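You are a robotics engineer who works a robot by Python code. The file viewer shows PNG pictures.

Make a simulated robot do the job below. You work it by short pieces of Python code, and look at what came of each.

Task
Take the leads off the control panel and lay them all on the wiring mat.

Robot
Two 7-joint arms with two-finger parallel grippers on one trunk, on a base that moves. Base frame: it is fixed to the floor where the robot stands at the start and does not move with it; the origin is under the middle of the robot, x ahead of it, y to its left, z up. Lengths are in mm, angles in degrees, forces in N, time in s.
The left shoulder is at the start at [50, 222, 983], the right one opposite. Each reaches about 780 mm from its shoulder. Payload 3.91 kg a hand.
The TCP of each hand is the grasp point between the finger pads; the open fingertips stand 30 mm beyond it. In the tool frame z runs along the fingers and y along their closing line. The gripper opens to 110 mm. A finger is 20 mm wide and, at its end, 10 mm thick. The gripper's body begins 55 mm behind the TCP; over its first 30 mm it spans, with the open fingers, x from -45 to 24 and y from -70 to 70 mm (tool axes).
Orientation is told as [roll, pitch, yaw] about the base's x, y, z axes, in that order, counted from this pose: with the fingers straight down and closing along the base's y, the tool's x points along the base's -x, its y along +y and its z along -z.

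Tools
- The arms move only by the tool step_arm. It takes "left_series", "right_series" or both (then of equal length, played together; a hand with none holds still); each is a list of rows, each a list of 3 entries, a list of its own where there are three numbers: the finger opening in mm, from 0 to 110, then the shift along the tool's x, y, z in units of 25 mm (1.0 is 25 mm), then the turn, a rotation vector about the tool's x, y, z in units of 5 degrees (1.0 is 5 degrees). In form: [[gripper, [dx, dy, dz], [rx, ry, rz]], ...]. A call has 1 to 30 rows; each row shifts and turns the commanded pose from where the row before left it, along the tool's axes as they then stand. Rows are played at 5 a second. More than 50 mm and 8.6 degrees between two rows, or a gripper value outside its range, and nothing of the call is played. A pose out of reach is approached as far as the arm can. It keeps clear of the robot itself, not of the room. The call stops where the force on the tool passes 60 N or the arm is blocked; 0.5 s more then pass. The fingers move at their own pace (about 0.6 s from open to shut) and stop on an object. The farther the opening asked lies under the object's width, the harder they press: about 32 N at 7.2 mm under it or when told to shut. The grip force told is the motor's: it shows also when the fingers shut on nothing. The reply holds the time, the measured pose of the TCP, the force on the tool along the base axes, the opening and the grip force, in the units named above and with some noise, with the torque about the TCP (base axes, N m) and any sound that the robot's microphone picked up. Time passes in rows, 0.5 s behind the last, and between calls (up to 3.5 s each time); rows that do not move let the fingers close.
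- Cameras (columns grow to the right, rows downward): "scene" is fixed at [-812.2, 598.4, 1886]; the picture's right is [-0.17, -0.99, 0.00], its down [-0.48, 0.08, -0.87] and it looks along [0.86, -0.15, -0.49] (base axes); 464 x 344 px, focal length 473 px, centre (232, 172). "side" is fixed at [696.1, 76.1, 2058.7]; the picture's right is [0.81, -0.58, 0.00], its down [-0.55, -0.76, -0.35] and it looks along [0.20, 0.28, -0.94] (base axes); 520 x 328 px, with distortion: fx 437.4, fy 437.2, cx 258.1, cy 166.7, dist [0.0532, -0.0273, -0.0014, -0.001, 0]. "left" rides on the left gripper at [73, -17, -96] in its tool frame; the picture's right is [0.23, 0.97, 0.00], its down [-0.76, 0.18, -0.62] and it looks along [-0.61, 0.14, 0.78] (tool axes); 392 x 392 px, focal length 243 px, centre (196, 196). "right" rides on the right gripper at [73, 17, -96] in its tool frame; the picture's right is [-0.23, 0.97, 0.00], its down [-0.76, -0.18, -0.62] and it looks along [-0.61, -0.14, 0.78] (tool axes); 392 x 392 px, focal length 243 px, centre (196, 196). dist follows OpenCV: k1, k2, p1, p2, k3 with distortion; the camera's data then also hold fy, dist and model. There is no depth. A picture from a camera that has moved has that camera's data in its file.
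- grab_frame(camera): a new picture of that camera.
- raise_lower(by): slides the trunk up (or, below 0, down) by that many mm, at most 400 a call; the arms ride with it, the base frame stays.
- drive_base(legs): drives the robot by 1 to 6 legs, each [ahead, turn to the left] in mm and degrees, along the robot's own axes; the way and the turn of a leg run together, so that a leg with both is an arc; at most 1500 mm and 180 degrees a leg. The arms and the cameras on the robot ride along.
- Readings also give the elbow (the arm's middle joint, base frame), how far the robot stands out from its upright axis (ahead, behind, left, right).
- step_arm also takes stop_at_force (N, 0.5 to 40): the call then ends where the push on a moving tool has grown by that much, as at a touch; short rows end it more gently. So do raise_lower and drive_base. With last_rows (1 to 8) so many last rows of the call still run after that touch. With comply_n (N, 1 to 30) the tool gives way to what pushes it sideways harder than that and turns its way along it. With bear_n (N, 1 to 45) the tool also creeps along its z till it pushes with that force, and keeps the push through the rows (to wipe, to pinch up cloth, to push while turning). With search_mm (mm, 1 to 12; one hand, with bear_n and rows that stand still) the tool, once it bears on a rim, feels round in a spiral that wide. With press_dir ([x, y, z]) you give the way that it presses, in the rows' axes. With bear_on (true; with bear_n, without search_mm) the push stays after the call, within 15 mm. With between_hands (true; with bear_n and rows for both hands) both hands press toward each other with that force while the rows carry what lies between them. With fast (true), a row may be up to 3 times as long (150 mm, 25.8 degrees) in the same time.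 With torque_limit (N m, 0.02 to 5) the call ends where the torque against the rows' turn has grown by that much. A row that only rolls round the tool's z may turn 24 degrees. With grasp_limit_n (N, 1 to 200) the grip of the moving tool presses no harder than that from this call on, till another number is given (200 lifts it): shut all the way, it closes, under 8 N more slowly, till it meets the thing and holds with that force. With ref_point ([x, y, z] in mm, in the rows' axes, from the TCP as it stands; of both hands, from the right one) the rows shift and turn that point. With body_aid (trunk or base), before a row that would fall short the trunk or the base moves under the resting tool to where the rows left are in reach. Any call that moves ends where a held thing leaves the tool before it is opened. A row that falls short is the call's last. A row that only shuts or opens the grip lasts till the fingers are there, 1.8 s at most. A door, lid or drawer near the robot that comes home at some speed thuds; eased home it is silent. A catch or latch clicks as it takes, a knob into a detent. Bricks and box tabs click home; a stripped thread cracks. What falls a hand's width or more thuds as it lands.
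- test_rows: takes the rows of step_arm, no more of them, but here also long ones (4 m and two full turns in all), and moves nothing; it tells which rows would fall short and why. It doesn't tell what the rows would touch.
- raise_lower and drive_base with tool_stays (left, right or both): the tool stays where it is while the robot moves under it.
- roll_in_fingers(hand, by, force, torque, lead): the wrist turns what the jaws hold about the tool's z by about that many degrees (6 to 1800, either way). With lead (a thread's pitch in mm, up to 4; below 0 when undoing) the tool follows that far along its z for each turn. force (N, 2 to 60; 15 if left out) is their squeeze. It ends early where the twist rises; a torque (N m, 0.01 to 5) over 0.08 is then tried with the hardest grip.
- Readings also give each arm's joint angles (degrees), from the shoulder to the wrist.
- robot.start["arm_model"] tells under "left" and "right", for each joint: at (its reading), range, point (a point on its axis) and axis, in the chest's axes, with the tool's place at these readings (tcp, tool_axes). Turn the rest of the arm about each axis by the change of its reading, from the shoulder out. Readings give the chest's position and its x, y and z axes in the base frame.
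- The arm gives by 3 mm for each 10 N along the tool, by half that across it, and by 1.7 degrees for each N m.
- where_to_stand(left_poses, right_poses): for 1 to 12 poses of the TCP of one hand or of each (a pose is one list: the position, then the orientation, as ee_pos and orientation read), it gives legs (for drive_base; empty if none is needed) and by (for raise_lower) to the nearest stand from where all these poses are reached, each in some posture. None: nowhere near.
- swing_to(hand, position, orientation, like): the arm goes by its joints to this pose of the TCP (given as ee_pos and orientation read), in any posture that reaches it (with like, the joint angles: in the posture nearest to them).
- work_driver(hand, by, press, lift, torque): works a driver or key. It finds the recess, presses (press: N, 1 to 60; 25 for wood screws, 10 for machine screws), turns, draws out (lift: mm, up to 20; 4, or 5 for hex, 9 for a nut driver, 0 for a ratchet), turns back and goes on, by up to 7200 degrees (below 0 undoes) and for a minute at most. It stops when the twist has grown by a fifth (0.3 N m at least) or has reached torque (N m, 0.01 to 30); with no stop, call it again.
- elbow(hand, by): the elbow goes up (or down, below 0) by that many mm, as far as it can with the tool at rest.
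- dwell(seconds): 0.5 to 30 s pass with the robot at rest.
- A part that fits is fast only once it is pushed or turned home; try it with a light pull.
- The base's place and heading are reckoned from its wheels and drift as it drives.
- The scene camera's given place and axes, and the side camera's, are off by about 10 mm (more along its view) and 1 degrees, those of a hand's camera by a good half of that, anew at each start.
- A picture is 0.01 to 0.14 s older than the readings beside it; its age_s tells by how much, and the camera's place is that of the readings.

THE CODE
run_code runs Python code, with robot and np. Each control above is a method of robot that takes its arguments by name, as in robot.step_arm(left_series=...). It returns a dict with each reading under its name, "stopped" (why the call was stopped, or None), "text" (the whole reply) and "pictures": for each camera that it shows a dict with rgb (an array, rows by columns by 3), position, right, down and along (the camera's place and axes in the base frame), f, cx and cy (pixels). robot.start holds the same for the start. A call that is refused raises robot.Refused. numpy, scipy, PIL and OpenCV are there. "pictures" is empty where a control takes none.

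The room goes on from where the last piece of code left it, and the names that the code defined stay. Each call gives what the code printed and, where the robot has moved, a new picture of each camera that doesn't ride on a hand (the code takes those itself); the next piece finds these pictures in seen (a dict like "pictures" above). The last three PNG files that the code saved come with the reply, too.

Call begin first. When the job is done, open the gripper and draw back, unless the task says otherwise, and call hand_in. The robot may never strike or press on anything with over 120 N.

Request:
begin()

```text
The code runs in /workdir/runs/start0.
time: 0.0
left_ee_pos: [339.4, 303.8, 1005.9]
left_orientation: [0.0, -0.1, 0.1]
left_force: [0.7, 0.3, 0.1]
left_moment: [-0.01, -0.01, 0.03]
left_gripper_width: 110.0
left_gripper_force: 0.0
left_joint angles: [-9.6, 126.0, 32.7, 110.1, 130.2, -94.3, 35.4]
left_elbow: [100.8, 456.7, 1158.8]
right_ee_pos: [399.9, -43.4, 993.5]
right_orientation: [0.0, -0.1, 0.0]
right_force: [0.5, -0.3, -0.7]
right_moment: [0.0, -0.03, 0.04]
right_gripper_width: 110.1
right_gripper_force: 0.1
right_joint angles: [103.3, 17.4, -68.2, 90.2, -75.9, 115.2, -101.6]
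right_elbow: [329.7, -292.2, 1056.5]
trunk travel left (down, up): [-225.0, 257.0]
robot x, y, heading: [1.5, -3.1, 0.1]
stands out: [446.0, 293.0, 531.0, 360.0]
chest position: [0.0, -0.3, 982.5]
chest axes: [[1.0, 0.0, 0.0], [0.0, 1.0, 0.0], [0.0, 0.0, 1.0]]
at 0 s; pictures: scene, side
```

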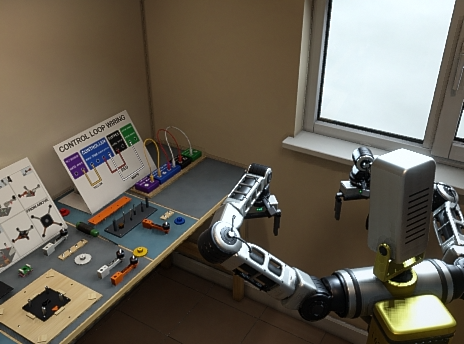

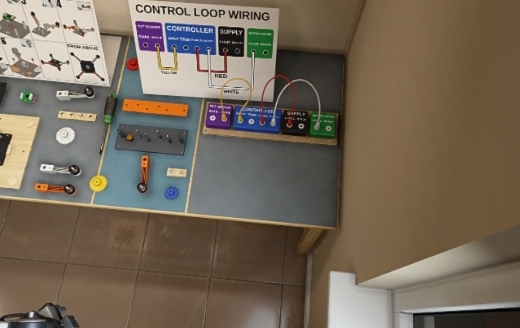

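```python
from PIL import Image
import json
print(robot.start.keys())
for k,v in robot.start['pictures'].items():
    print(k,{a:b for a,b in v.items() if a!='rgb'})
print(robot.start['arm_model'])
def up(p,name,box=None,s=3):
    im=Image.fromarray(np.asarray(p['rgb']).astype(np.uint8))
    if box: im=im.crop(box)
    im=im.resize((im.width*s,im.height*s),Image.LANCZOS); im.save(name)
up(robot.start['pictures']['side'],'a.png',(170,0,370,240),5)
up(robot.start['pictures']['scene'],'b.png',(40,90,280,300),5)
```

```text
dict_keys(['stopped', 'text', 'time', 'left_ee_pos', 'left_orientation', 'left_force', 'left_moment', 'left_gripper_width', 'left_gripper_force', 'left_joint angles', 'left_elbow', 'right_ee_pos', 'right_orientation', 'right_force', 'right_moment', 'right_gripper_width', 'right_gripper_force', 'right_joint angles', 'right_elbow', 'trunk travel left (down, up)', 'robot x, y, heading', 'stands out', 'chest position', 'chest axes', 'pictures', 'arm_model'])
scene {'position': array([-812.2,  598.4, 1886. ]), 'right': array([-0.1682, -0.9858,  0.    ]), 'down': array([-0.4791,  0.0817, -0.8739]), 'along': array([ 0.8615, -0.147 , -0.486 ]), 'f': 472.6, 'cx': 232.0, 'cy': 172.0, 'age_s': 0.032}
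right {'position': array([ 327.9,  -27.4, 1089.3]), 'right': array([ 2.279e-01,  9.737e-01, -5.000e-04]), 'down': array([ 0.7616, -0.1779,  0.6233]), 'along': array([ 0.6067, -0.1424, -0.7821]), 'f': 242.9, 'cx': 196.0, 'cy': 196.0, 'age_s': 0.035}
left {'position': array([ 265.6,  287.7, 1102.9]), 'right': array([-2.298e-01,  9.733e-01, -8.000e-04]), 'down': array([0.7615, 0.1803, 0.6226]), 'along': array([ 0.6061,  0.1425, -0.7825]), 'f': 242.9, 'cx': 196.0, 'cy': 196.0, 'age_s': 0.044}
side {'position': array([ 696.1,   76.1, 2058.7]), 'right': array([ 0.8122, -0.5833,  0.    ]), 'down': array([-0.5468, -0.7613, -0.3484]), 'along': array([ 0.2033,  0.283 , -0.9373]), 'f': 437.4, 'cx': 258.1, 'cy': 166.7, 'fy': 437.2, 'dist': array([ 0.0532, -0.0273, -0.0014, -0.001 ,  0.    ]), 'model': 'radial', 'age_s': 0.055}
{'left': {'at': [-9.57, 125.98, 32.7, 110.06, 130.2, -94.28, 35.36], 'range': [[-66.0, 170.0], [-23.0, 147.0], [-147.0, 147.0], [2.0, 144.0], [-164.0, 164.0], [-115.0, 115.0], [-172.0, 172.0]], 'point': [[50.0, 157.8, 0.0], [50.0, 222.2, 0.0], [58.7, 294.5, 51.7], [97.1, 456.7, 178.2], [180.2, 416.7, 198.0], [339.6, 303.9, 212.7], [339.6, 304.0, 157.7]], 'axis': [[0.0, -1.0, 0.0], [0.9861, 0.0, -0.1662], [-0.0976, -0.8093, -0.5793], [0.4196, 0.4943, -0.7613], [-0.8142, 0.5757, -0.0749], [-0.5773, -0.8165, -0.0005], [-0.0006, -0.0002, 1.0]], 'slides': [False, False, False, False, False, False, False], 'tcp': [339.7, 304.0, 22.7], 'tool_axes': [[-1.0, -0.0016, -0.0006], [-0.0016, 1.0, 0.0002], [0.0006, 0.0002, -1.0]]}, 'right': {'at': [103.31, 17.4, -68.16, 90.15, -75.88, 115.16, -101.61], 'range': [[-66.0, 170.0], [-23.0, 147.0], [-147.0, 147.0], [2.0, 144.0], [-164.0, 164.0], [-115.0, 115.0], [-172.0, 172.0]], 'point': [[50.0, -157.8, 0.0], [50.0, -222.2, 0.0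], [132.9, -248.9, 19.6], [330.1, -293.5, 73.9], [365.4, -217.7, 117.5], [401.0, -44.1, 200.8], [401.0, -44.1, 145.8]], 'axis': [[0.0, -1.0, 0.0], [0.2302, 0.0, -0.9732], [0.9286, -0.299, 0.2196], [-0.3219, -0.355, 0.8777], [0.1819, 0.8866, 0.4253], [-0.9796, 0.201, 0.0001], [0.0, 0.0001, -1.0]], 'slides': [False, False, False, False, False, False, False], 'tcp': [401.0, -44.1, 10.8], 'tool_axes': [[-1.0, -0.0002, 0.0], [-0.0002, 1.0, 0.0001], [0.0, 0.0001, -1.0]]}}
at 0 s; pictures: a.png, b.png
```

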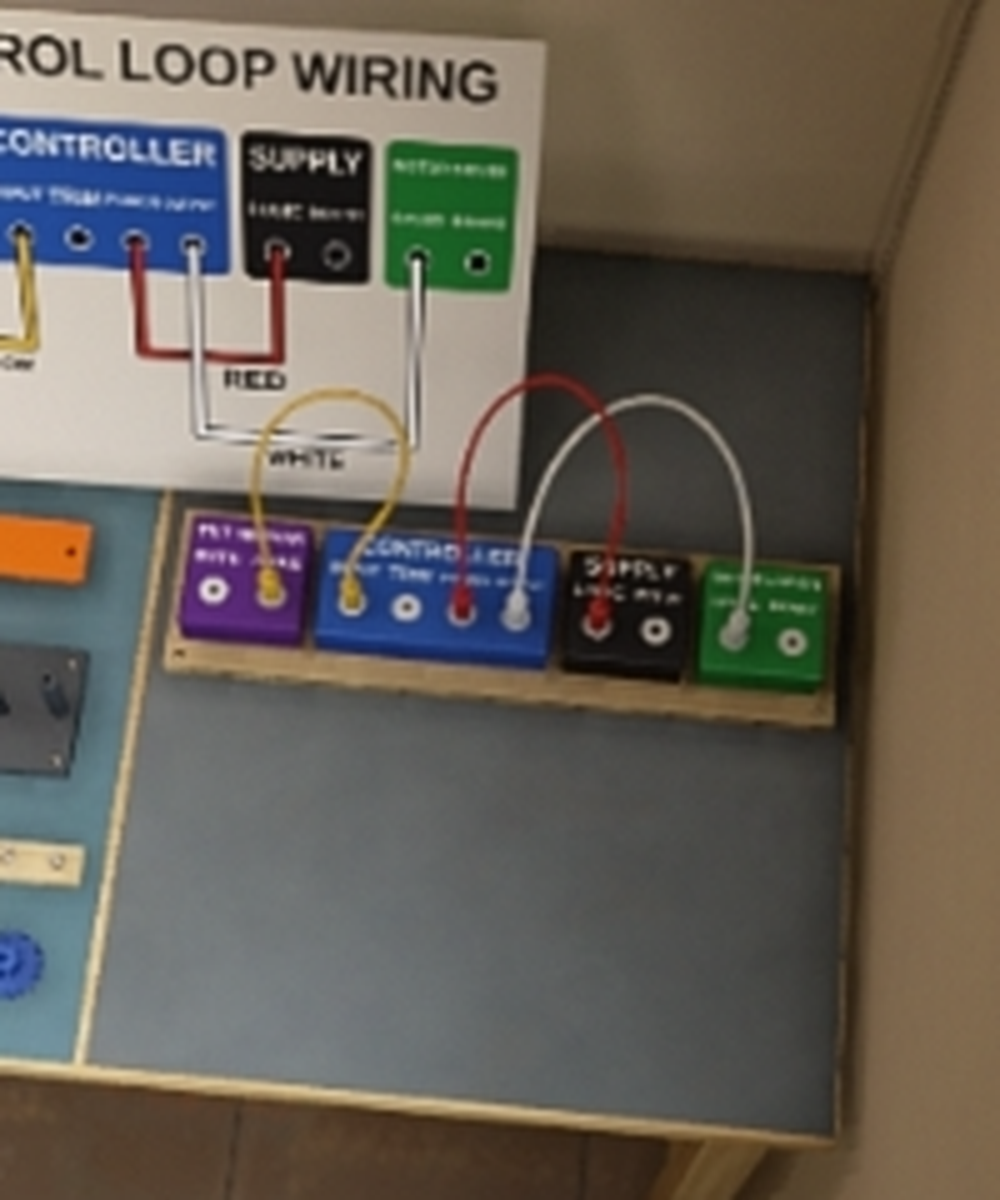

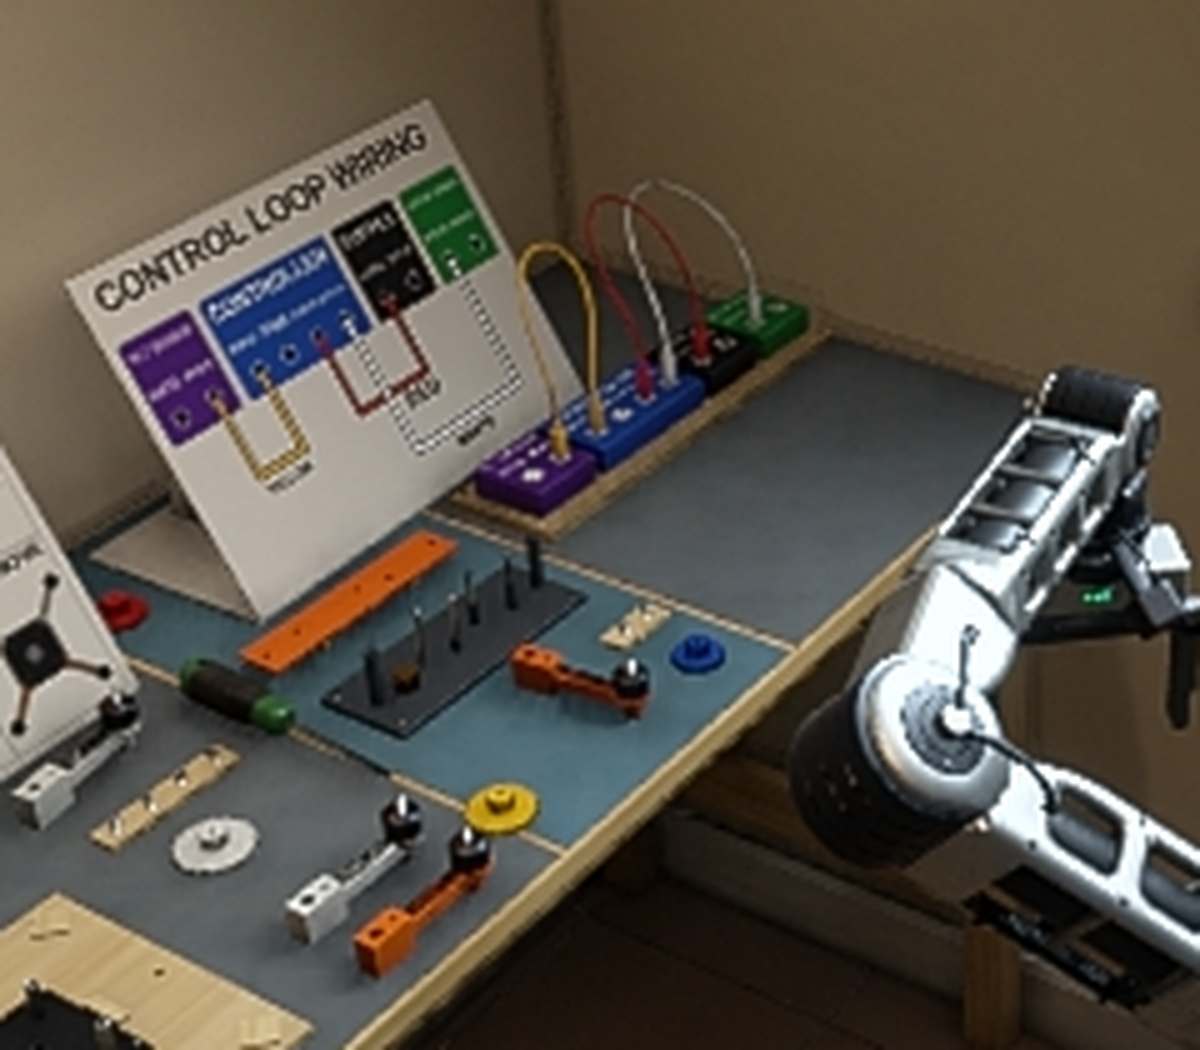

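```python
import cv2
np.set_printoptions(precision=1,suppress=True)
def ray(p,u,v):
    if 'dist' in p:
        K=np.array([[p['f'],0,p['cx']],[0,p.get('fy',p['f']),p['cy']],[0,0,1]])
        x,y=cv2.undistortPoints(np.array([[[u,v]]],float),K,np.array(p['dist'],float))[0,0]
    else:
        x=(u-p['cx'])/p['f'];y=(v-p['cy'])/p['f']
    d=np.array(p['right'])*x+np.array(p['down'])*y+np.array(p['along'])
    return np.array(p['position'],float),d/np.linalg.norm(d)
def tri(obs):
    A=np.zeros((3,3));b=np.zeros(3);R=[]
    for p,u,v in obs:
        o,d=ray(p,u,v);M=np.eye(3)-np.outer(d,d);A+=M;b+=M@o;R.append((o,M))
    X=np.linalg.solve(A,b)
    return X,np.array([np.linalg.norm(M@(X-o)) for o,M in R])
def onz(p,u,v,z):
    o,d=ray(p,u,v);return o+d*(z-o[2])/d[2]
def proj(p,X):
    d=np.array(X,float)-p['position'];x=d@p['right']/(d@p['along']);y=d@p['down']/(d@p['along'])
    if 'dist' in p:
        k1,k2,p1,p2,k3=p['dist'];r2=x*x+y*y;s=1+k1*r2+k2*r2*r2
        x,y=x*s+2*p1*x*y+p2*(r2+2*x*x),y*s+p1*(r2+2*y*y)+2*p2*x*y
    return np.array([p['cx']+p['f']*x,p['cy']+p.get('fy',p['f'])*y])
S=robot.start['pictures']['side'];C=robot.start['pictures']['scene']
def sa(u,v):return (S,170+u/5,v/5)
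def sb(u,v):return (C,40+u/5,90+v/5)
pts={'y1':((270,585),(560,440)),'y2':((350,595),(597,415)),'r1':((461,600),(645,382)),'w1':((516,605),(668,365)),'r2':((598,612),(702,345)),'w2':((735,625),(755,305)),
'matFL':((85,1062),(795,648)),'boardFL':((165,668),(550,535)),'boardFR':((835,722),(830,335)),'bluegear':((8,962),(698,652)),'ytop':((335,393),(548,245)),'rtop':((548,378),(612,198)),'wtop':((650,398),(657,183)),'signTR':((546,42),(428,100))}
for k,(a,b) in pts.items():
    print(k,*tri([sa(*a),sb(*b)]))
```

```text
y1 [964.8 631.5 880.6] [10.4 10.4]
y2 [1000.   598.2  882.2] [11.2 11.2]
r1 [1051.2  554.8  884.1] [10.1 10.1]
w1 [1075.3  532.5  886.5] [10.5 10.5]
r2 [1112.4  499.9  885.3] [9.8 9.8]
w2 [1170.9  444.5  892.3] [11. 11.]
matFL [716.4 462.5 819.2] [6.8 6.8]
boardFL [891.3 644.9 832. ] [10.8 10.8]
boardFR [1199.9  372.7  840.8] [9.8 9.8]
bluegear [712.2 538.  826.7] [7.2 7.2]
ytop [1021.4  630.2 1038.3] [7.5 7.5]
rtop [1122.2  573.1 1033.1] [7.4 7.4]
wtop [1161.4  532.3 1028.2] [6.6 6.6]
signTR [1227.   723.6 1089.4] [14.3 14.3]
at 0 s; pictures: none, as the robot has not moved
```

```python
th=np.radians(48.6)
U=np.array([np.sin(th),-np.cos(th),0]);V=np.array([np.cos(th),np.sin(th),0]);Z=np.array([0,0,1.])
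def b(X):X=np.array(X);return np.array([X@U,X@V,X[2]])
for n,(u,v) in {'matFR':(337,227),'matFL':(187,212),'matBR':(344,55),'benchFleft':(0,195)}.items():
    print(n,b(onz(S,u,v,820)))
print('floor wall',b(onz(S,306,300,0)),b(onz(S,309,256,0)))
print('sill',[ (b(x),e) for x,e in [tri([(S,330,272),(C,283,143)])]])
print('scene bench corner',b(onz(C,205,155,820)),b(onz(C,245,167,820)))
up(S,'a.png',None,2);up(C,'b.png',None,2)
L=robot.grab_frame(camera='left');R=robot.grab_frame(camera='right')
print(L.keys())
im=np.hstack([L['pictures']['left']['rgb'],R['pictures']['right']['rgb']]);Image.fromarray(im).save('c.png')
```

```text
matFR [669.7 814.4 820. ]
matFL [234.6 815.3 820. ]
matBR [ 670.4 1397.4  820. ]
benchFleft [-310.7  813.1  820. ]
floor wall [673.7 664.    0. ] [675.9 860.7   0. ]
sill [(array([ 621.2,  661.4, 1035. ]), array([4.9, 4.9]))]
scene bench corner [ 702.9 1124.7  820. ] [699.4 892.8 820. ]
dict_keys(['stopped', 'text', 'taken', 'pictures'])
at 0 s; pictures: a.png, b.png, c.png
```

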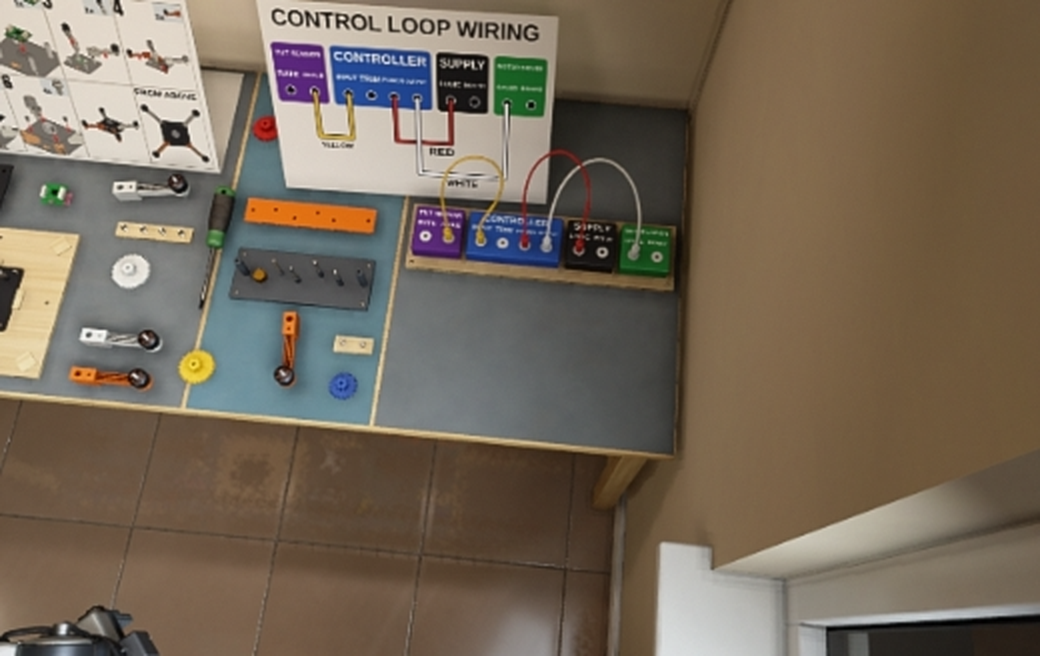

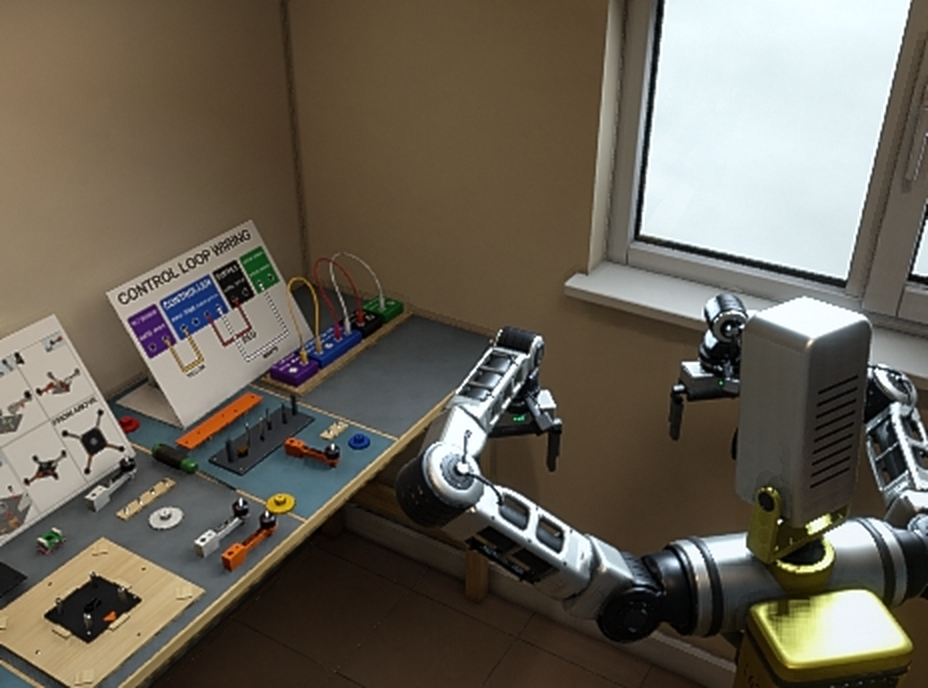

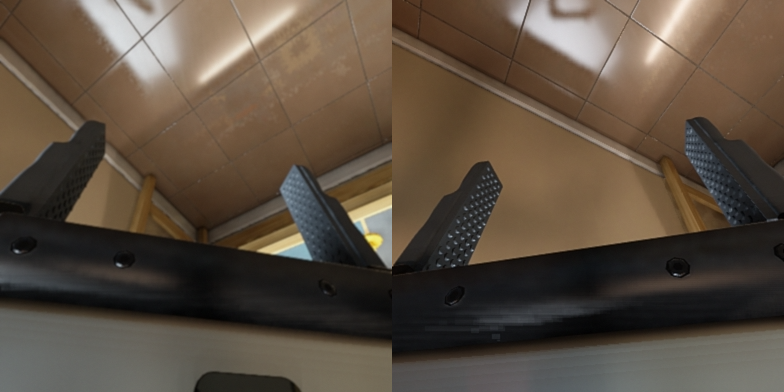

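```python
from scipy.spatial.transform import Rotation as Rot
from scipy.optimize import least_squares
AM=robot.start['arm_model']
st=dict(robot.start)
def upd(r,show=True):
    for k,v in r.items():
        if k not in('pictures',): st[k]=v
    if r.get('stopped'): print('STOPPED',r['stopped'])
    for l in r['text'].split('\n'):
        if 'sound' in l.lower() or 'heard' in l.lower() or 'microph' in l.lower(): print('>>',l)
    return r
R0=np.diag([-1.,1,-1])
def o2R(o):return Rot.from_euler('xyz',o,degrees=True).as_matrix()@R0
def R2o(R):return Rot.from_matrix(R@R0.T).as_euler('xyz',degrees=True)
def fk(h,q):
    m=AM[h];R=np.eye(3);t=np.zeros(3);P=[]
    for i in range(7):
        p=np.array(m['point'][i]);a=np.array(m['axis'][i]);a=a/np.linalg.norm(a)
        P.append(R@p+t)
        Ri=Rot.from_rotvec(a*np.radians(q[i]-m['at'][i])).as_matrix()
        t=R@(p-Ri@p)+t;R=R@Ri
    return R@np.array(m['tcp'])+t,R@np.array(m['tool_axes']).T,np.array(P)
B=np.array([U,V,Z]).T   # bench->base
def w(x):return B@np.array(x,float)
def toolR(theta,psi):
    # theta: tilt from straight down (fingers forward), psi: yaw to the left from bench normal; camera on top/far side
    t=np.radians(theta);p=np.radians(psi)
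    f=np.array([-np.sin(p),np.cos(p),0])
    z=f*np.sin(t)-Z*np.cos(t);x=f*np.cos(t)+Z*np.sin(t);y=np.cross(z,x)
    return B@np.array([x,y,z]).T
r=upd(robot.raise_lower(by=150))
r=upd(robot.drive_base(legs=[[0,48.6]]))
print(r['text'])
for h in('left','right'):
    p,R,P=fk(h,st[h+'_joint angles']);CA=np.array(st['chest axes']).T
    print(CA@p+st['chest position'],R2o(CA@R))
```

```text
time: 5.0
left_ee_pos: [-2.6, 455.8, 1155.5]
left_orientation: [0.0, 0.0, 48.6]
left_force: [0.3, 0.0, 0.3]
left_moment: [0.0, 0.01, -0.01]
left_gripper_width: 110.0
left_gripper_force: 0.1
left_joint angles: [-9.5, 126.0, 32.7, 110.0, 130.2, -94.4, 35.3]
left_elbow: [-279.4, 375.6, 1312.1]
right_ee_pos: [299.8, 271.1, 1143.7]
right_orientation: [0.0, 0.0, 48.5]
right_force: [0.2, 0.0, -0.5]
right_moment: [0.01, 0.02, -0.03]
right_gripper_width: 110.1
right_gripper_force: 0.2
right_joint angles: [103.3, 17.5, -68.1, 90.2, -75.9, 115.2, -101.6]
right_elbow: [437.3, 54.7, 1207.6]
trunk travel left (down, up): [-375.0, 108.0]
robot x, y, heading: [-0.1, -0.5, 48.3]
stands out: [446.0, 293.0, 531.0, 361.0]
chest position: [0.6, -0.3, 1132.4]
chest axes: [[0.6621, 0.7494, -0.0001], [-0.7494, 0.6621, 0.0003], [0.0003, -0.0001, 1.0]]
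[  -2.6  455.7 1155.7] [ 0.1 -0.  48.6]
[ 299.7  270.7 1143.4] [ 0.  -0.  48.5]
at 5 s; pictures: scene, side
```

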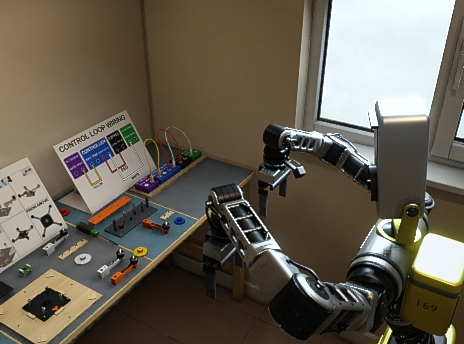

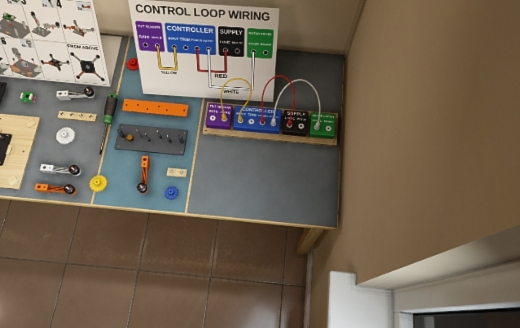

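```python
def chest_at(u,v,dh,z):
    a=th+np.radians(dh);CA=Rot.from_euler('z',a).as_matrix();return w([u,v,z]),CA
def chest_now():return np.array(st['chest position']),np.array(st['chest axes']).T
def ik(h,p,R,ch,q0,wq=0.02):
    c,CA=ch;pl=CA.T@(p-c);Rl=CA.T@R;rg=np.array(AM[h]['range'])
    def f(q):
        a,Rr,P=fk(h,q)
        return np.r_[a-pl,Rot.from_matrix(Rr@Rl.T).as_rotvec()*300,wq*(q-q0)]
    s=least_squares(f,np.clip(q0,rg[:,0]+3,rg[:,1]-3),bounds=(rg[:,0]+2,rg[:,1]-2),max_nfev=60)
    P=fk(h,s.x)[2]
    return s.x,np.linalg.norm(s.fun[:6]),b(CA@P[3]+c),b(CA@P[5]+c)
for h in('left','right'):
    print(h,fk(h,np.zeros(7)))
ch=chest_at(200,460,-5,1130)
rng=np.random.default_rng(0)
for h,pb,ps in(('right',[354,1095,890],10),('left',[306,1095,890],-20)):
    rg=np.array(AM[h]['range']);
    for i in range(10):
        q0=rng.uniform(rg[:,0],rg[:,1])*0.7
        q,e,el,wr=ik(h,w(pb),toolR(60,ps),ch,q0)
        if e<2:print(h,q,el,wr)
```

```text
left (array([  50. ,  222. , -775.6]), array([[-1.,  0.,  0.],
       [ 0.,  1., -0.],
       [-0., -0., -1.]]), array([[  50. ,  157.8,    0. ],
       [  50. ,  222.2,    0. ],
       [  50. ,  222.1,  -89.3],
       [  70. ,  222.1, -297.6],
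       [  50. ,  222.1, -389.8],
       [  50. ,  222. , -585.6],
       [  50. ,  222. , -640.6]]))
right (array([  50.1, -222.2, -775.6]), array([[-1.,  0.,  0.],
       [ 0.,  1.,  0.],
       [-0.,  0., -1.]]), array([[  50. , -157.8,    0. ],
       [  50. , -222.2,    0. ],
       [  50. , -222.2,  -89.3],
       [  70. , -222.2, -297.7],
       [  50. , -222.2, -389.8],
       [  50. , -222.2, -585.6],
       [  50. , -222.2, -640.6]]))
right [  61.6   29.1  -74.7   82.2 -161.4   43.2   57.5] [ 574.   718.  1006.7] [382.6 933.  985. ]
right [  55.6   27.2  -65.1   82.1 -162.    45.    49.3] [565.  709.3 982.7] [382.8 933.2 985.3]
right [  34.4    5.8  -22.9   82.2    9.3  -52.5 -170. ] [463.7 670.8 895.4] [382.6 933.  985. ]
right [ 31.1 -20.2   8.5  82.2  -1.3 -54.4 156.3] [340.  660.3 900.2] [382.6 933.  985. ]
right [  56.2   27.4  -66.1   82.2 -162.    44.8   50.3] [566.2 710.2 985.2] [382.7 933.1 985.1]
right [  55.8   27.2  -65.3   82.1 -162.    44.9   49.6] [565.3 709.5 983.3] [382.8 933.2 985.3]
right [  51.5   25.2  -58.4   82.2   17.   -46.3 -136.2] [556.  702.9 966. ] [382.6 932.9 985. ]
right [  72.    30.3  -90.5   82.2   19.   -40.2 -109.1] [ 580.2  731.9 1047.2] [382.6 932.9 985. ]
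right [  57.6   27.9  -68.3   82.2   18.1  -44.4 -127.8] [568.5 712.2 990.6] [382.6 933.  985. ]
left [  74.3    6.   -94.7   66.8 -162.    47.7   78.1] [  -2.9  815.6 1048. ] [249.7 940.5 985.1]
left [  74.4    6.   -94.7   66.8 -162.    47.7   78.1] [  -2.9  815.6 1048.1] [249.7 940.4 985.1]
left [  74.3    6.   -94.7   66.8 -162.    47.7   78.1] [  -2.9  815.6 1048. ] [249.7 940.5 985.1]
left [  49.6   -1.6  -52.    66.7   -0.4  -52.  -136.6] [ 27.4 760.3 946.8] [249.8 940.3 985. ]
left [  74.3    6.   -94.7   66.8 -162.    47.7   78.1] [  -2.9  815.6 1047.9] [249.7 940.5 985.1]
at 5 s; pictures: none, as the robot has not moved
```

```python
def toolR(theta,psi):
    t=np.radians(theta);p=np.radians(psi)
    f=np.array([-np.sin(p),np.cos(p),0])
    z=f*np.sin(t)-Z*np.cos(t);x=-(f*np.cos(t)+Z*np.sin(t));y=np.cross(z,x)
    return B@np.array([x,y,z]).T
qn={'right':np.array([35,0,-20,85,0,-30,0.]),'left':np.array([45,0,-30,75,0,-30,0.])}
for ch in (chest_at(200,470,-5,1180),chest_at(220,470,-15,1180)):
  print('---')
  for h,pb,t,ps in(('right',[354,1095,890],55,0),('right',[584,1095,890],55,0),('right',[584,1095,960],55,0),('right',[600,900,852],0,60),('right',[600,1000,852],0,60),('right',[300,900,852],0,-60),('right',[300,900,852],0,0),
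     ('left',[306,1095,890],55,-15),('left',[454,1095,890],55,-15),('left',[290,900,852],0,-60),('left',[290,1000,852],0,-60)):
    q,e,el,wr=ik(h,w(pb),toolR(t,ps),ch,qn[h])
    print(h,pb,t,ps,q,round(e),el,wr)
```

```text
---
right [354, 1095, 890] 55 0 [ 29.   -6.  -13.7  78.   -9.  -53.5  12.3] 0 [404.  663.3 931. ] [354.  939.4 999. ]
right [584, 1095, 890] 55 0 [ 32.5  21.5  -6.8  70.8  28.9 -47.5  -7.9] 0 [546.7 656.3 956.3] [584.  939.4 999. ]
right [584, 1095, 960] 55 0 [ 36.4  21.8  -4.2  78.2  27.2 -59.2  -6. ] 0 [550.1 670.7 969. ] [ 584.   939.4 1069. ]
right [600, 900, 852] 0 60 [  30.4   40.2  -20.3   85.5   45.8 -103.3  -52.4] 0 [623.5 617.1 989.5] [ 600.  900. 1042.]
right [600, 1000, 852] 0 60 [ 50.9  23.7 -19.3  50.5  30.  -97.6 -66.3] 0 [ 558.6  715.1 1021. ] [ 600. 1000. 1042.]
right [300, 900, 852] 0 -60 [  21.9  -21.    -9.1   89.5  -17.2 -113.    64.6] 13 [327.1 631.1 930.6] [ 299.7  899.9 1032.3]
right [300, 900, 852] 0 0 [  35.1    6.4  -39.6   90.4   28.3 -113.    38.6] 0 [462.1 681.4 945.7] [ 300.  900. 1042.]
left [306, 1095, 890] 55 -15 [ 37.1 -17.2 -26.6  60.3 -19.9 -50.   28.4] 0 [ 95.1 714.2 966. ] [265.8 944.7 999. ]
left [454, 1095, 890] 55 -15 [ 67.4 -21.  -89.9  34.1  17.  -44.7  74.5] 46 [ 129.7  777.1 1075.9] [ 368.1  924.2 1006.3]
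left [290, 900, 852] 0 -60 [  39.5  -11.3  -43.6   73.4   20.4 -109.    -6.9] 0 [ 71.5 727.3 966.1] [ 290.1  900.  1042. ]
left [290, 1000, 852] 0 -60 [ 57.5 -19.8 -30.9  34.9  16.1 -93.  -21.3] 0 [ 114.1  771.2 1046. ] [ 290. 1000. 1042.]
---
right [354, 1095, 890] 55 0 [ 35.6 -16.2 -20.5  63.  -12.5 -47.8  14.3] 0 [407.6 658.4 960.1] [354.  939.4 999. ]
right [584, 1095, 890] 55 0 [ 42.    8.7 -14.3  58.9  24.8 -44.4 -10.5] 0 [541.4 654.9 973.8] [584.  939.4 999. ]
right [584, 1095, 960] 55 0 [ 45.3   9.  -12.5  67.2  22.8 -55.8  -7.6] 0 [546.3 665.3 986.5] [ 584.   939.4 1069. ]
right [600, 900, 852] 0 60 [  43.1   28.   -34.3   76.4   43.1 -102.2  -52.5] 0 [623.4 616.  995.6] [ 600.  900. 1042.]
right [600, 1000, 852] 0 60 [ 62.7   5.6 -19.4  29.   19.7 -90.  -70.7] 0 [ 539.8  718.2 1060.8] [ 600. 1000. 1042.]
right [300, 900, 852] 0 -60 [  29.7  -21.   -25.6   76.9   -4.2 -112.5   75.8] 0 [376.  637.1 950.2] [ 300.  900. 1042.]
right [300, 900, 852] 0 0 [  29.9  -20.6  -26.    76.9   -3.5 -112.5   16.3] 0 [377.8 637.7 950.1] [ 300.  900. 1042.]
left [306, 1095, 890] 55 -15 [ 28.6  -7.5 -18.6  78.2 -17.7 -56.2  23.9] 0 [102.8 716.3 930.8] [265.8 944.7 999. ]
left [454, 1095, 890] 55 -15 [ 52.1 -21.  -35.1  35.3 -25.6 -48.2  53.9] 0 [ 190.3  763.7 1024.8] [413.8 944.6 999. ]
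left [290, 900, 852] 0 -60 [  38.4    7.2  -45.8   89.2   33.3 -110.7    4.3] 0 [ 46.7 770.7 956. ] [ 290.1  900.  1042. ]
left [290, 1000, 852] 0 -60 [  49.     1.   -37.2   62.1   28.5 -102.6  -12.4] 0 [ 85.9 801.  996.5] [ 290.1 1000.  1042. ]
at 5 s; pictures: none, as the robot has not moved
```

```python
r=upd(robot.raise_lower(by=70))
def swing(h,pb,R,q0=None):
    q,e,el,wr=ik(h,w(pb),R,chest_now(),qn[h] if q0 is None else q0)
    print('plan',q,round(e),el)
    r=upd(robot.swing_to(hand=h,position=list(w(pb)),orientation=list(R2o(R)),like=list(q)))
    stat(h);return r
def pose(h):return b(st[h+'_ee_pos']),o2R(st[h+'_orientation'])
def stat(h):
    p,R=pose(h)
    print(h,'t',st['time'],'p',p,'z',np.round(B.T@R[:,2]*100),'y',np.round(B.T@R[:,1]*100),'F',b(st[h+'_force']),'w',st[h+'_gripper_width'],st[h+'_gripper_force'],'el',b(st[h+'_elbow']),'q',np.round(st[h+'_joint angles']))
for h,pb in(('right',[200,470,1080]),('left',[-200,470,1080])):
    try: swing(h,pb,toolR(55,0))
    except robot.Refused as e: print(e)
print(st['stands out'],st['chest position'])
```

```text
plan [  22.2    1.    -5.9  134.    -2.4 -101.2    5. ] 0 [226.  180.7 934.5]
right t 11.3 p [ 199.2  468.8 1078.6] z [ -0.  82. -57.] y [-100.   -0.    0.] F [ 0.5 -0.9 -0.5] w 110.1 0.2 el [ 453.6  208.5 1105.8] q [ 54.  54. -54. 134.  28. -86.  65.]
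plan [  23.4   10.6  -10.2  134.     3.5 -101.1   15. ] 0 [-272.8  184.7  941.6]
left t 14.4 p [-200.6  468.8 1081.5] z [  0.  82. -57.] y [-100.    0.    0.] F [0.3 0.1 0.3] w 110.0 0.1 el [-457.2  210.1 1100.8] q [ 54.  54. -53. 134.  28. -86.  64.]
[501.0, 293.0, 523.0, 524.0] [0.0, -0.1, 1201.6]
at 14 s; pictures: scene, side
```

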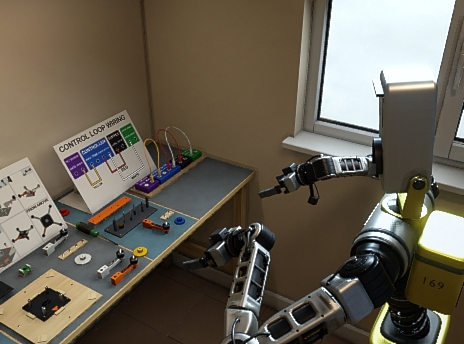

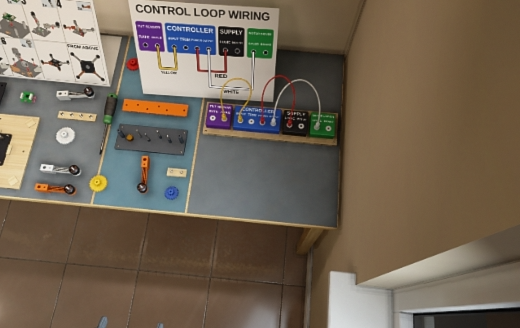

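```python
for h in('right','left'):
    r=upd(robot.elbow(hand=h,by=-170));stat(h)
print(r['text'])
grip={'left':110,'right':110}
def rows_to(h,pb,R=None,g=None,step=20,astep=5,start=None,n=None):
    p0,Rc=pose(h) if start is None else start
    if R is None:R=Rc
    pb=np.array(pb,float);g=grip[h] if g is None else g
    rv=Rot.from_matrix(Rc.T@R).as_rotvec()
    if n is None:n=int(max(1,np.ceil(np.linalg.norm(pb-p0)/step),np.ceil(np.degrees(np.linalg.norm(rv))/astep)))
    d=w(pb-p0)/n;rows=[];Ri=Rc.copy()
    for i in range(n):
        rows.append([float(g),list(Ri.T@d/25),list(np.degrees(rv)/n/5)])
        Ri=Ri@Rot.from_rotvec(rv/n).as_matrix()
    return rows
def move(h,pb,R=None,g=None,step=20,astep=5,quiet=False,**kw):
    rows=rows_to(h,pb,R,g,step,astep)
    if g is not None:grip[h]=g
    for i in range(0,len(rows),30):
        r=upd(robot.step_arm(**{h+'_series':rows[i:i+30]},**kw))
        if r['stopped']:break
    if not quiet:stat(h)
    return r
r=move('right',[200,560,1050],toolR(45,0))
print(r['text'],r['pictures'].keys())
```

```text
right t 16.4 p [ 199.5  468.7 1080.7] z [ -0.  82. -57.] y [-100.   -0.    0.] F [-0.3  0.9  0.2] w 110.1 0.2 el [263.8 185.4 939.7] q [  23.    9.  -10.  134.    2. -101.   13.]
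left t 18.4 p [-199.5  469.8 1081.6] z [  0.  82. -57.] y [-100.    0.   -0.] F [-0.1  0.4  0.4] w 110.0 0.1 el [-262.   183.3  935.8] q [  23.    8.   -9.  134.    2. -101.   12.]
time: 18.4
left_ee_pos: [161.0, 484.3, 1081.6]
left_orientation: [-0.1, -55.2, 48.6]
left_force: [0.2, 0.4, 0.4]
left_moment: [-0.03, -0.01, -0.02]
left_gripper_width: 110.0
left_gripper_force: 0.1
left_joint angles: [22.9, 7.7, -8.9, 134.1, 1.7, -101.1, 11.9]
left_elbow: [-75.3, 310.7, 935.8]
right_ee_pos: [459.4, 219.8, 1080.7]
right_orientation: [0.1, -55.2, 48.5]
right_force: [-0.8, -0.3, 0.2]
right_moment: [-0.01, -0.03, -0.01]
right_gripper_width: 110.1
right_gripper_force: 0.1
right_joint angles: [23.0, 8.9, -9.6, 134.1, 2.4, -100.9, 13.4]
right_elbow: [324.1, -36.3, 939.1]
trunk travel left (down, up): [-445.0, 38.0]
robot x, y, heading: [-0.1, -0.5, 48.4]
stands out: [500.0, 293.0, 311.0, 319.0]
chest position: [-0.4, 0.9, 1202.4]
chest axes: [[0.6618, 0.7497, 0.0], [-0.7497, 0.6618, -0.0002], [-0.0002, 0.0001, 1.0]]
right t 20.1 p [ 200.8  562.7 1048.9] z [ -0.  70. -71.] y [-100.    0.    0.] F [-0.2  0.9  0.3] w 110.1 0.0 el [252.4 237.8 973.9] q [ 36.   7. -10. 107.   5. -97.  11.]
time: 20.1
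left_ee_pos: [161.1, 484.2, 1081.5]
left_orientation: [-0.1, -55.2, 48.6]
left_force: [-0.3, 0.2, 0.6]
left_moment: [0.02, 0.02, 0.0]
left_gripper_width: 110.0
left_gripper_force: 0.0
left_joint angles: [22.8, 7.8, -8.9, 134.2, 1.8, -100.9, 12.1]
left_elbow: [-72.9, 306.7, 938.4]
right_ee_pos: [522.8, 289.3, 1048.9]
right_orientation: [0.1, -44.8, 48.5]
right_force: [0.4, 0.8, 0.3]
right_moment: [0.01, -0.03, -0.01]
right_gripper_width: 110.1
right_gripper_force: 0.0
right_joint angles: [35.5, 6.8, -9.6, 107.4, 5.1, -97.0, 11.3]
right_elbow: [346.6, 11.5, 973.9]
right joints allow a turn about the tool's z of: [90.0, -230.0]
trunk travel left (down, up): [-445.0, 38.0]
robot x, y, heading: [-0.1, -0.5, 48.4]
stands out: [590.0, 293.0, 312.0, 306.0]
chest position: [-0.2, 0.8, 1202.4]
chest axes: [[0.6618, 0.7497, 0.0], [-0.7497, 0.6618, 0.0], [0.0, 0.0, 1.0]] dict_keys([])
at 20 s; pictures: scene, side
```

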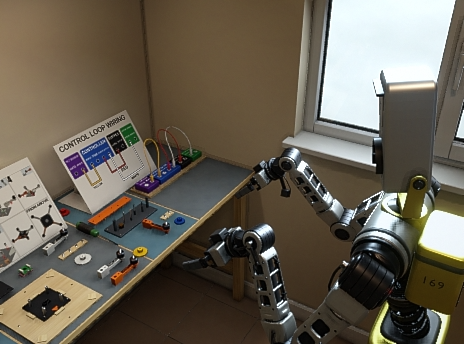

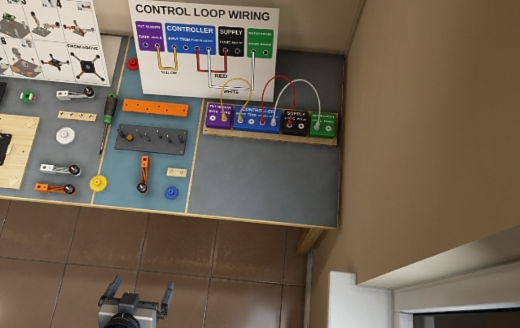

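```python
move('right',[100,470,1090],toolR(50,0))
r=upd(robot.drive_base(legs=[[0,-26],[440,0],[0,18]]))
print(r['text'])
print(b(st['chest position']));stat('left');stat('right')
```

```text
right t 22.1 p [ 100.8  467.6 1090.2] z [ -0.  76. -65.] y [-100.   -0.    0.] F [ 0.6 -0.1 -0.4] w 110.1 0.0 el [205.7 224.8 961. ] q [  32.   -2.  -26.  127.  -10. -112.   21.]
time: 27.2
left_ee_pos: [635.2, 622.0, 1079.7]
left_orientation: [-0.1, -55.1, 40.4]
left_force: [0.0, -0.2, -0.1]
left_moment: [0.02, 0.01, -0.02]
left_gripper_width: 110.0
left_gripper_force: 0.1
left_joint angles: [22.8, 7.8, -8.9, 134.2, 1.7, -101.0, 12.1]
left_elbow: [378.9, 483.2, 938.6]
right_ee_pos: [827.9, 391.9, 1090.5]
right_orientation: [-0.2, -50.1, 40.7]
right_force: [0.3, 0.7, 0.5]
right_moment: [-0.02, 0.03, 0.01]
right_gripper_width: 110.1
right_gripper_force: 0.0
right_joint angles: [32.3, -1.9, -26.7, 126.7, -10.2, -111.1, 21.1]
right_elbow: [707.7, 155.1, 961.8]
trunk travel left (down, up): [-445.0, 38.0]
robot x, y, heading: [410.5, 165.2, 40.0]
stands out: [500.0, 293.0, 312.0, 293.0]
chest position: [406.3, 165.1, 1202.2]
chest axes: [[0.7622, 0.6473, -0.0001], [-0.6473, 0.7622, 0.0002], [0.0002, -0.0001, 1.0]]
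[ 195.6  392.5 1202.2]
left t 27.2 p [  65.1  886.6 1079.7] z [ 12.  81. -57.] y [-99.  14.  -0.] F [ 0.1 -0.2 -0.1] w 110.0 0.1 el [-35.3 613.  938.6] q [  23.    8.   -9.  134.    2. -101.   12.]
right t 27.2 p [ 361.8  841.5 1090.5] z [ 11.  76. -64.] y [-99.  14.  -0.] F [-0.2  0.7  0.5] w 110.1 0.0 el [428.3 584.4 961.8] q [  32.   -2.  -27.  127.  -10. -111.   21.]
at 27 s; pictures: scene, side
```

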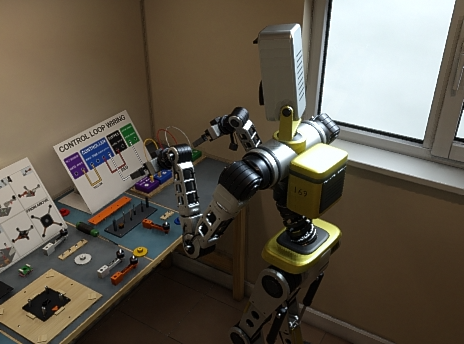

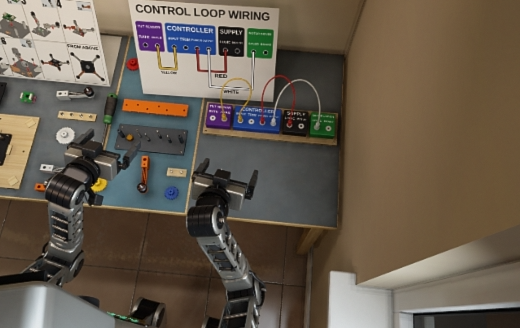

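```python
r=upd(robot.drive_base(legs=[[70,0]]))
print(b(st['chest position']),st['robot x, y, heading'])
def grab(c):return robot.grab_frame(camera=c)['pictures'][c]
def show(p,name,s=3,rot=False,box=None):
    im=Image.fromarray(np.asarray(p['rgb']).astype(np.uint8))
    if box is None and im.width==392: box=(0,0,392,280)
    if box: im=im.crop(box)
    im=im.resize((im.width*s,im.height*s),Image.LANCZOS); im.save(name)
move('right',[400,900,1010],toolR(45,0))
P1=grab('right');show(P1,'a.png')
```

```text
[ 205.2  462.2 1203. ] [462.1, 211.4, 40.3]
right t 29.9 p [ 402.4  899.2 1009.4] z [ -0.  71. -70.] y [-100.   -0.   -0.] F [1.  0.5 0.2] w 110.1 0.1 el [472.6 588.1 924.7] q [ 19.   6. -20. 128.   2. -99.  15.]
at 30 s; pictures: scene, side, a.png
```

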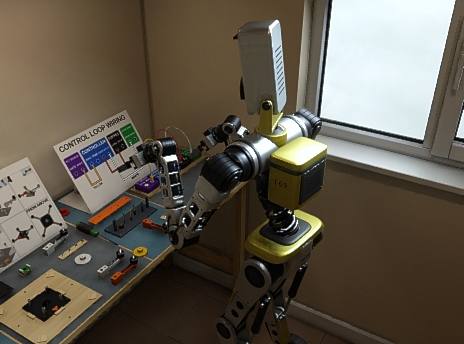

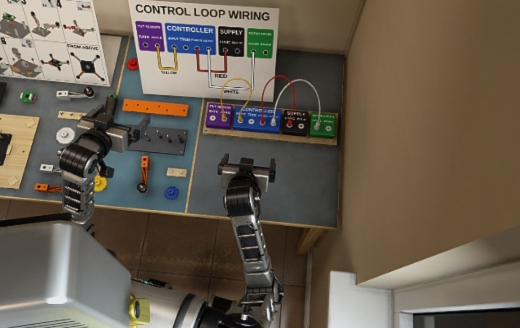

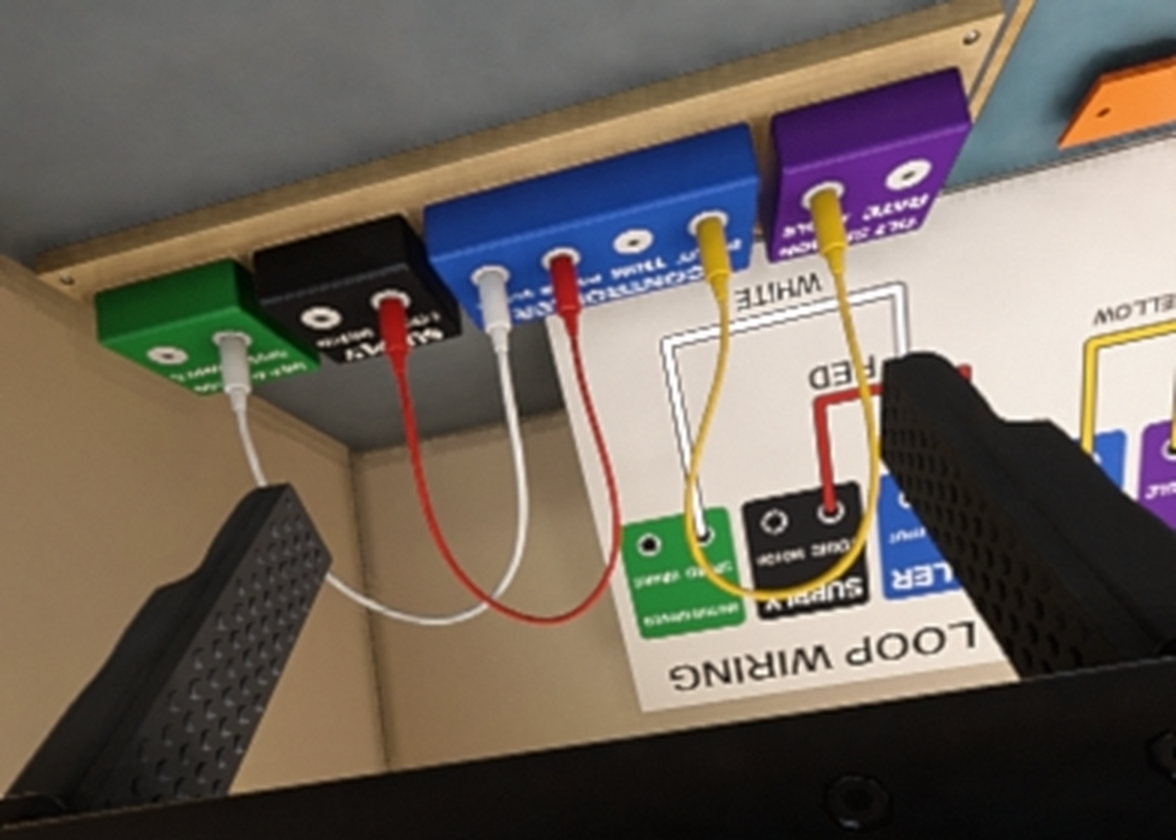

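```python
def shot(h):
    p=grab(h);p['tp']=np.array(st[h+'_ee_pos']);p['tR']=o2R(st[h+'_orientation']);return p
P1['tp']=np.array(st['right_ee_pos']);P1['tR']=o2R(st['right_orientation'])
move('right',[520,970,960],toolR(45,0));P2=shot('right');show(P2,'a.png')
move('right',[340,990,950],toolR(45,0));P3=shot('right');show(P3,'b.png')
move('right',[440,1000,1000],toolR(20,0));P4=shot('right');show(P4,'c.png')
```

```text
right t 31.9 p [518.1 969.2 960.7] z [  0.  71. -71.] y [-100.    1.    0.] F [ 0.5 -0.6 -0.5] w 110.1 0.1 el [523.6 589.1 940. ] q [ 21.  15.  -5. 107.  18. -81.   3.]
right t 34.1 p [338.6 989.2 949.9] z [ -0.  71. -71.] y [-100.   -0.    0.] F [-0.3  0.2  0.2] w 110.1 0.1 el [425.3 622.8 939.6] q [ 24.  -3. -25. 101.  -6. -81.  18.]
right t 35.7 p [ 441.  1000.9  999.5] z [  0.  34. -94.] y [-100.   -0.   -0.] F [-0.1  0.1  0.4] w 110.1 0.0 el [ 464.7  704.6 1008.9] q [  46.    1.  -12.   86.    9. -110.    6.]
at 36 s; pictures: scene, side, a.png, b.png, c.png
```

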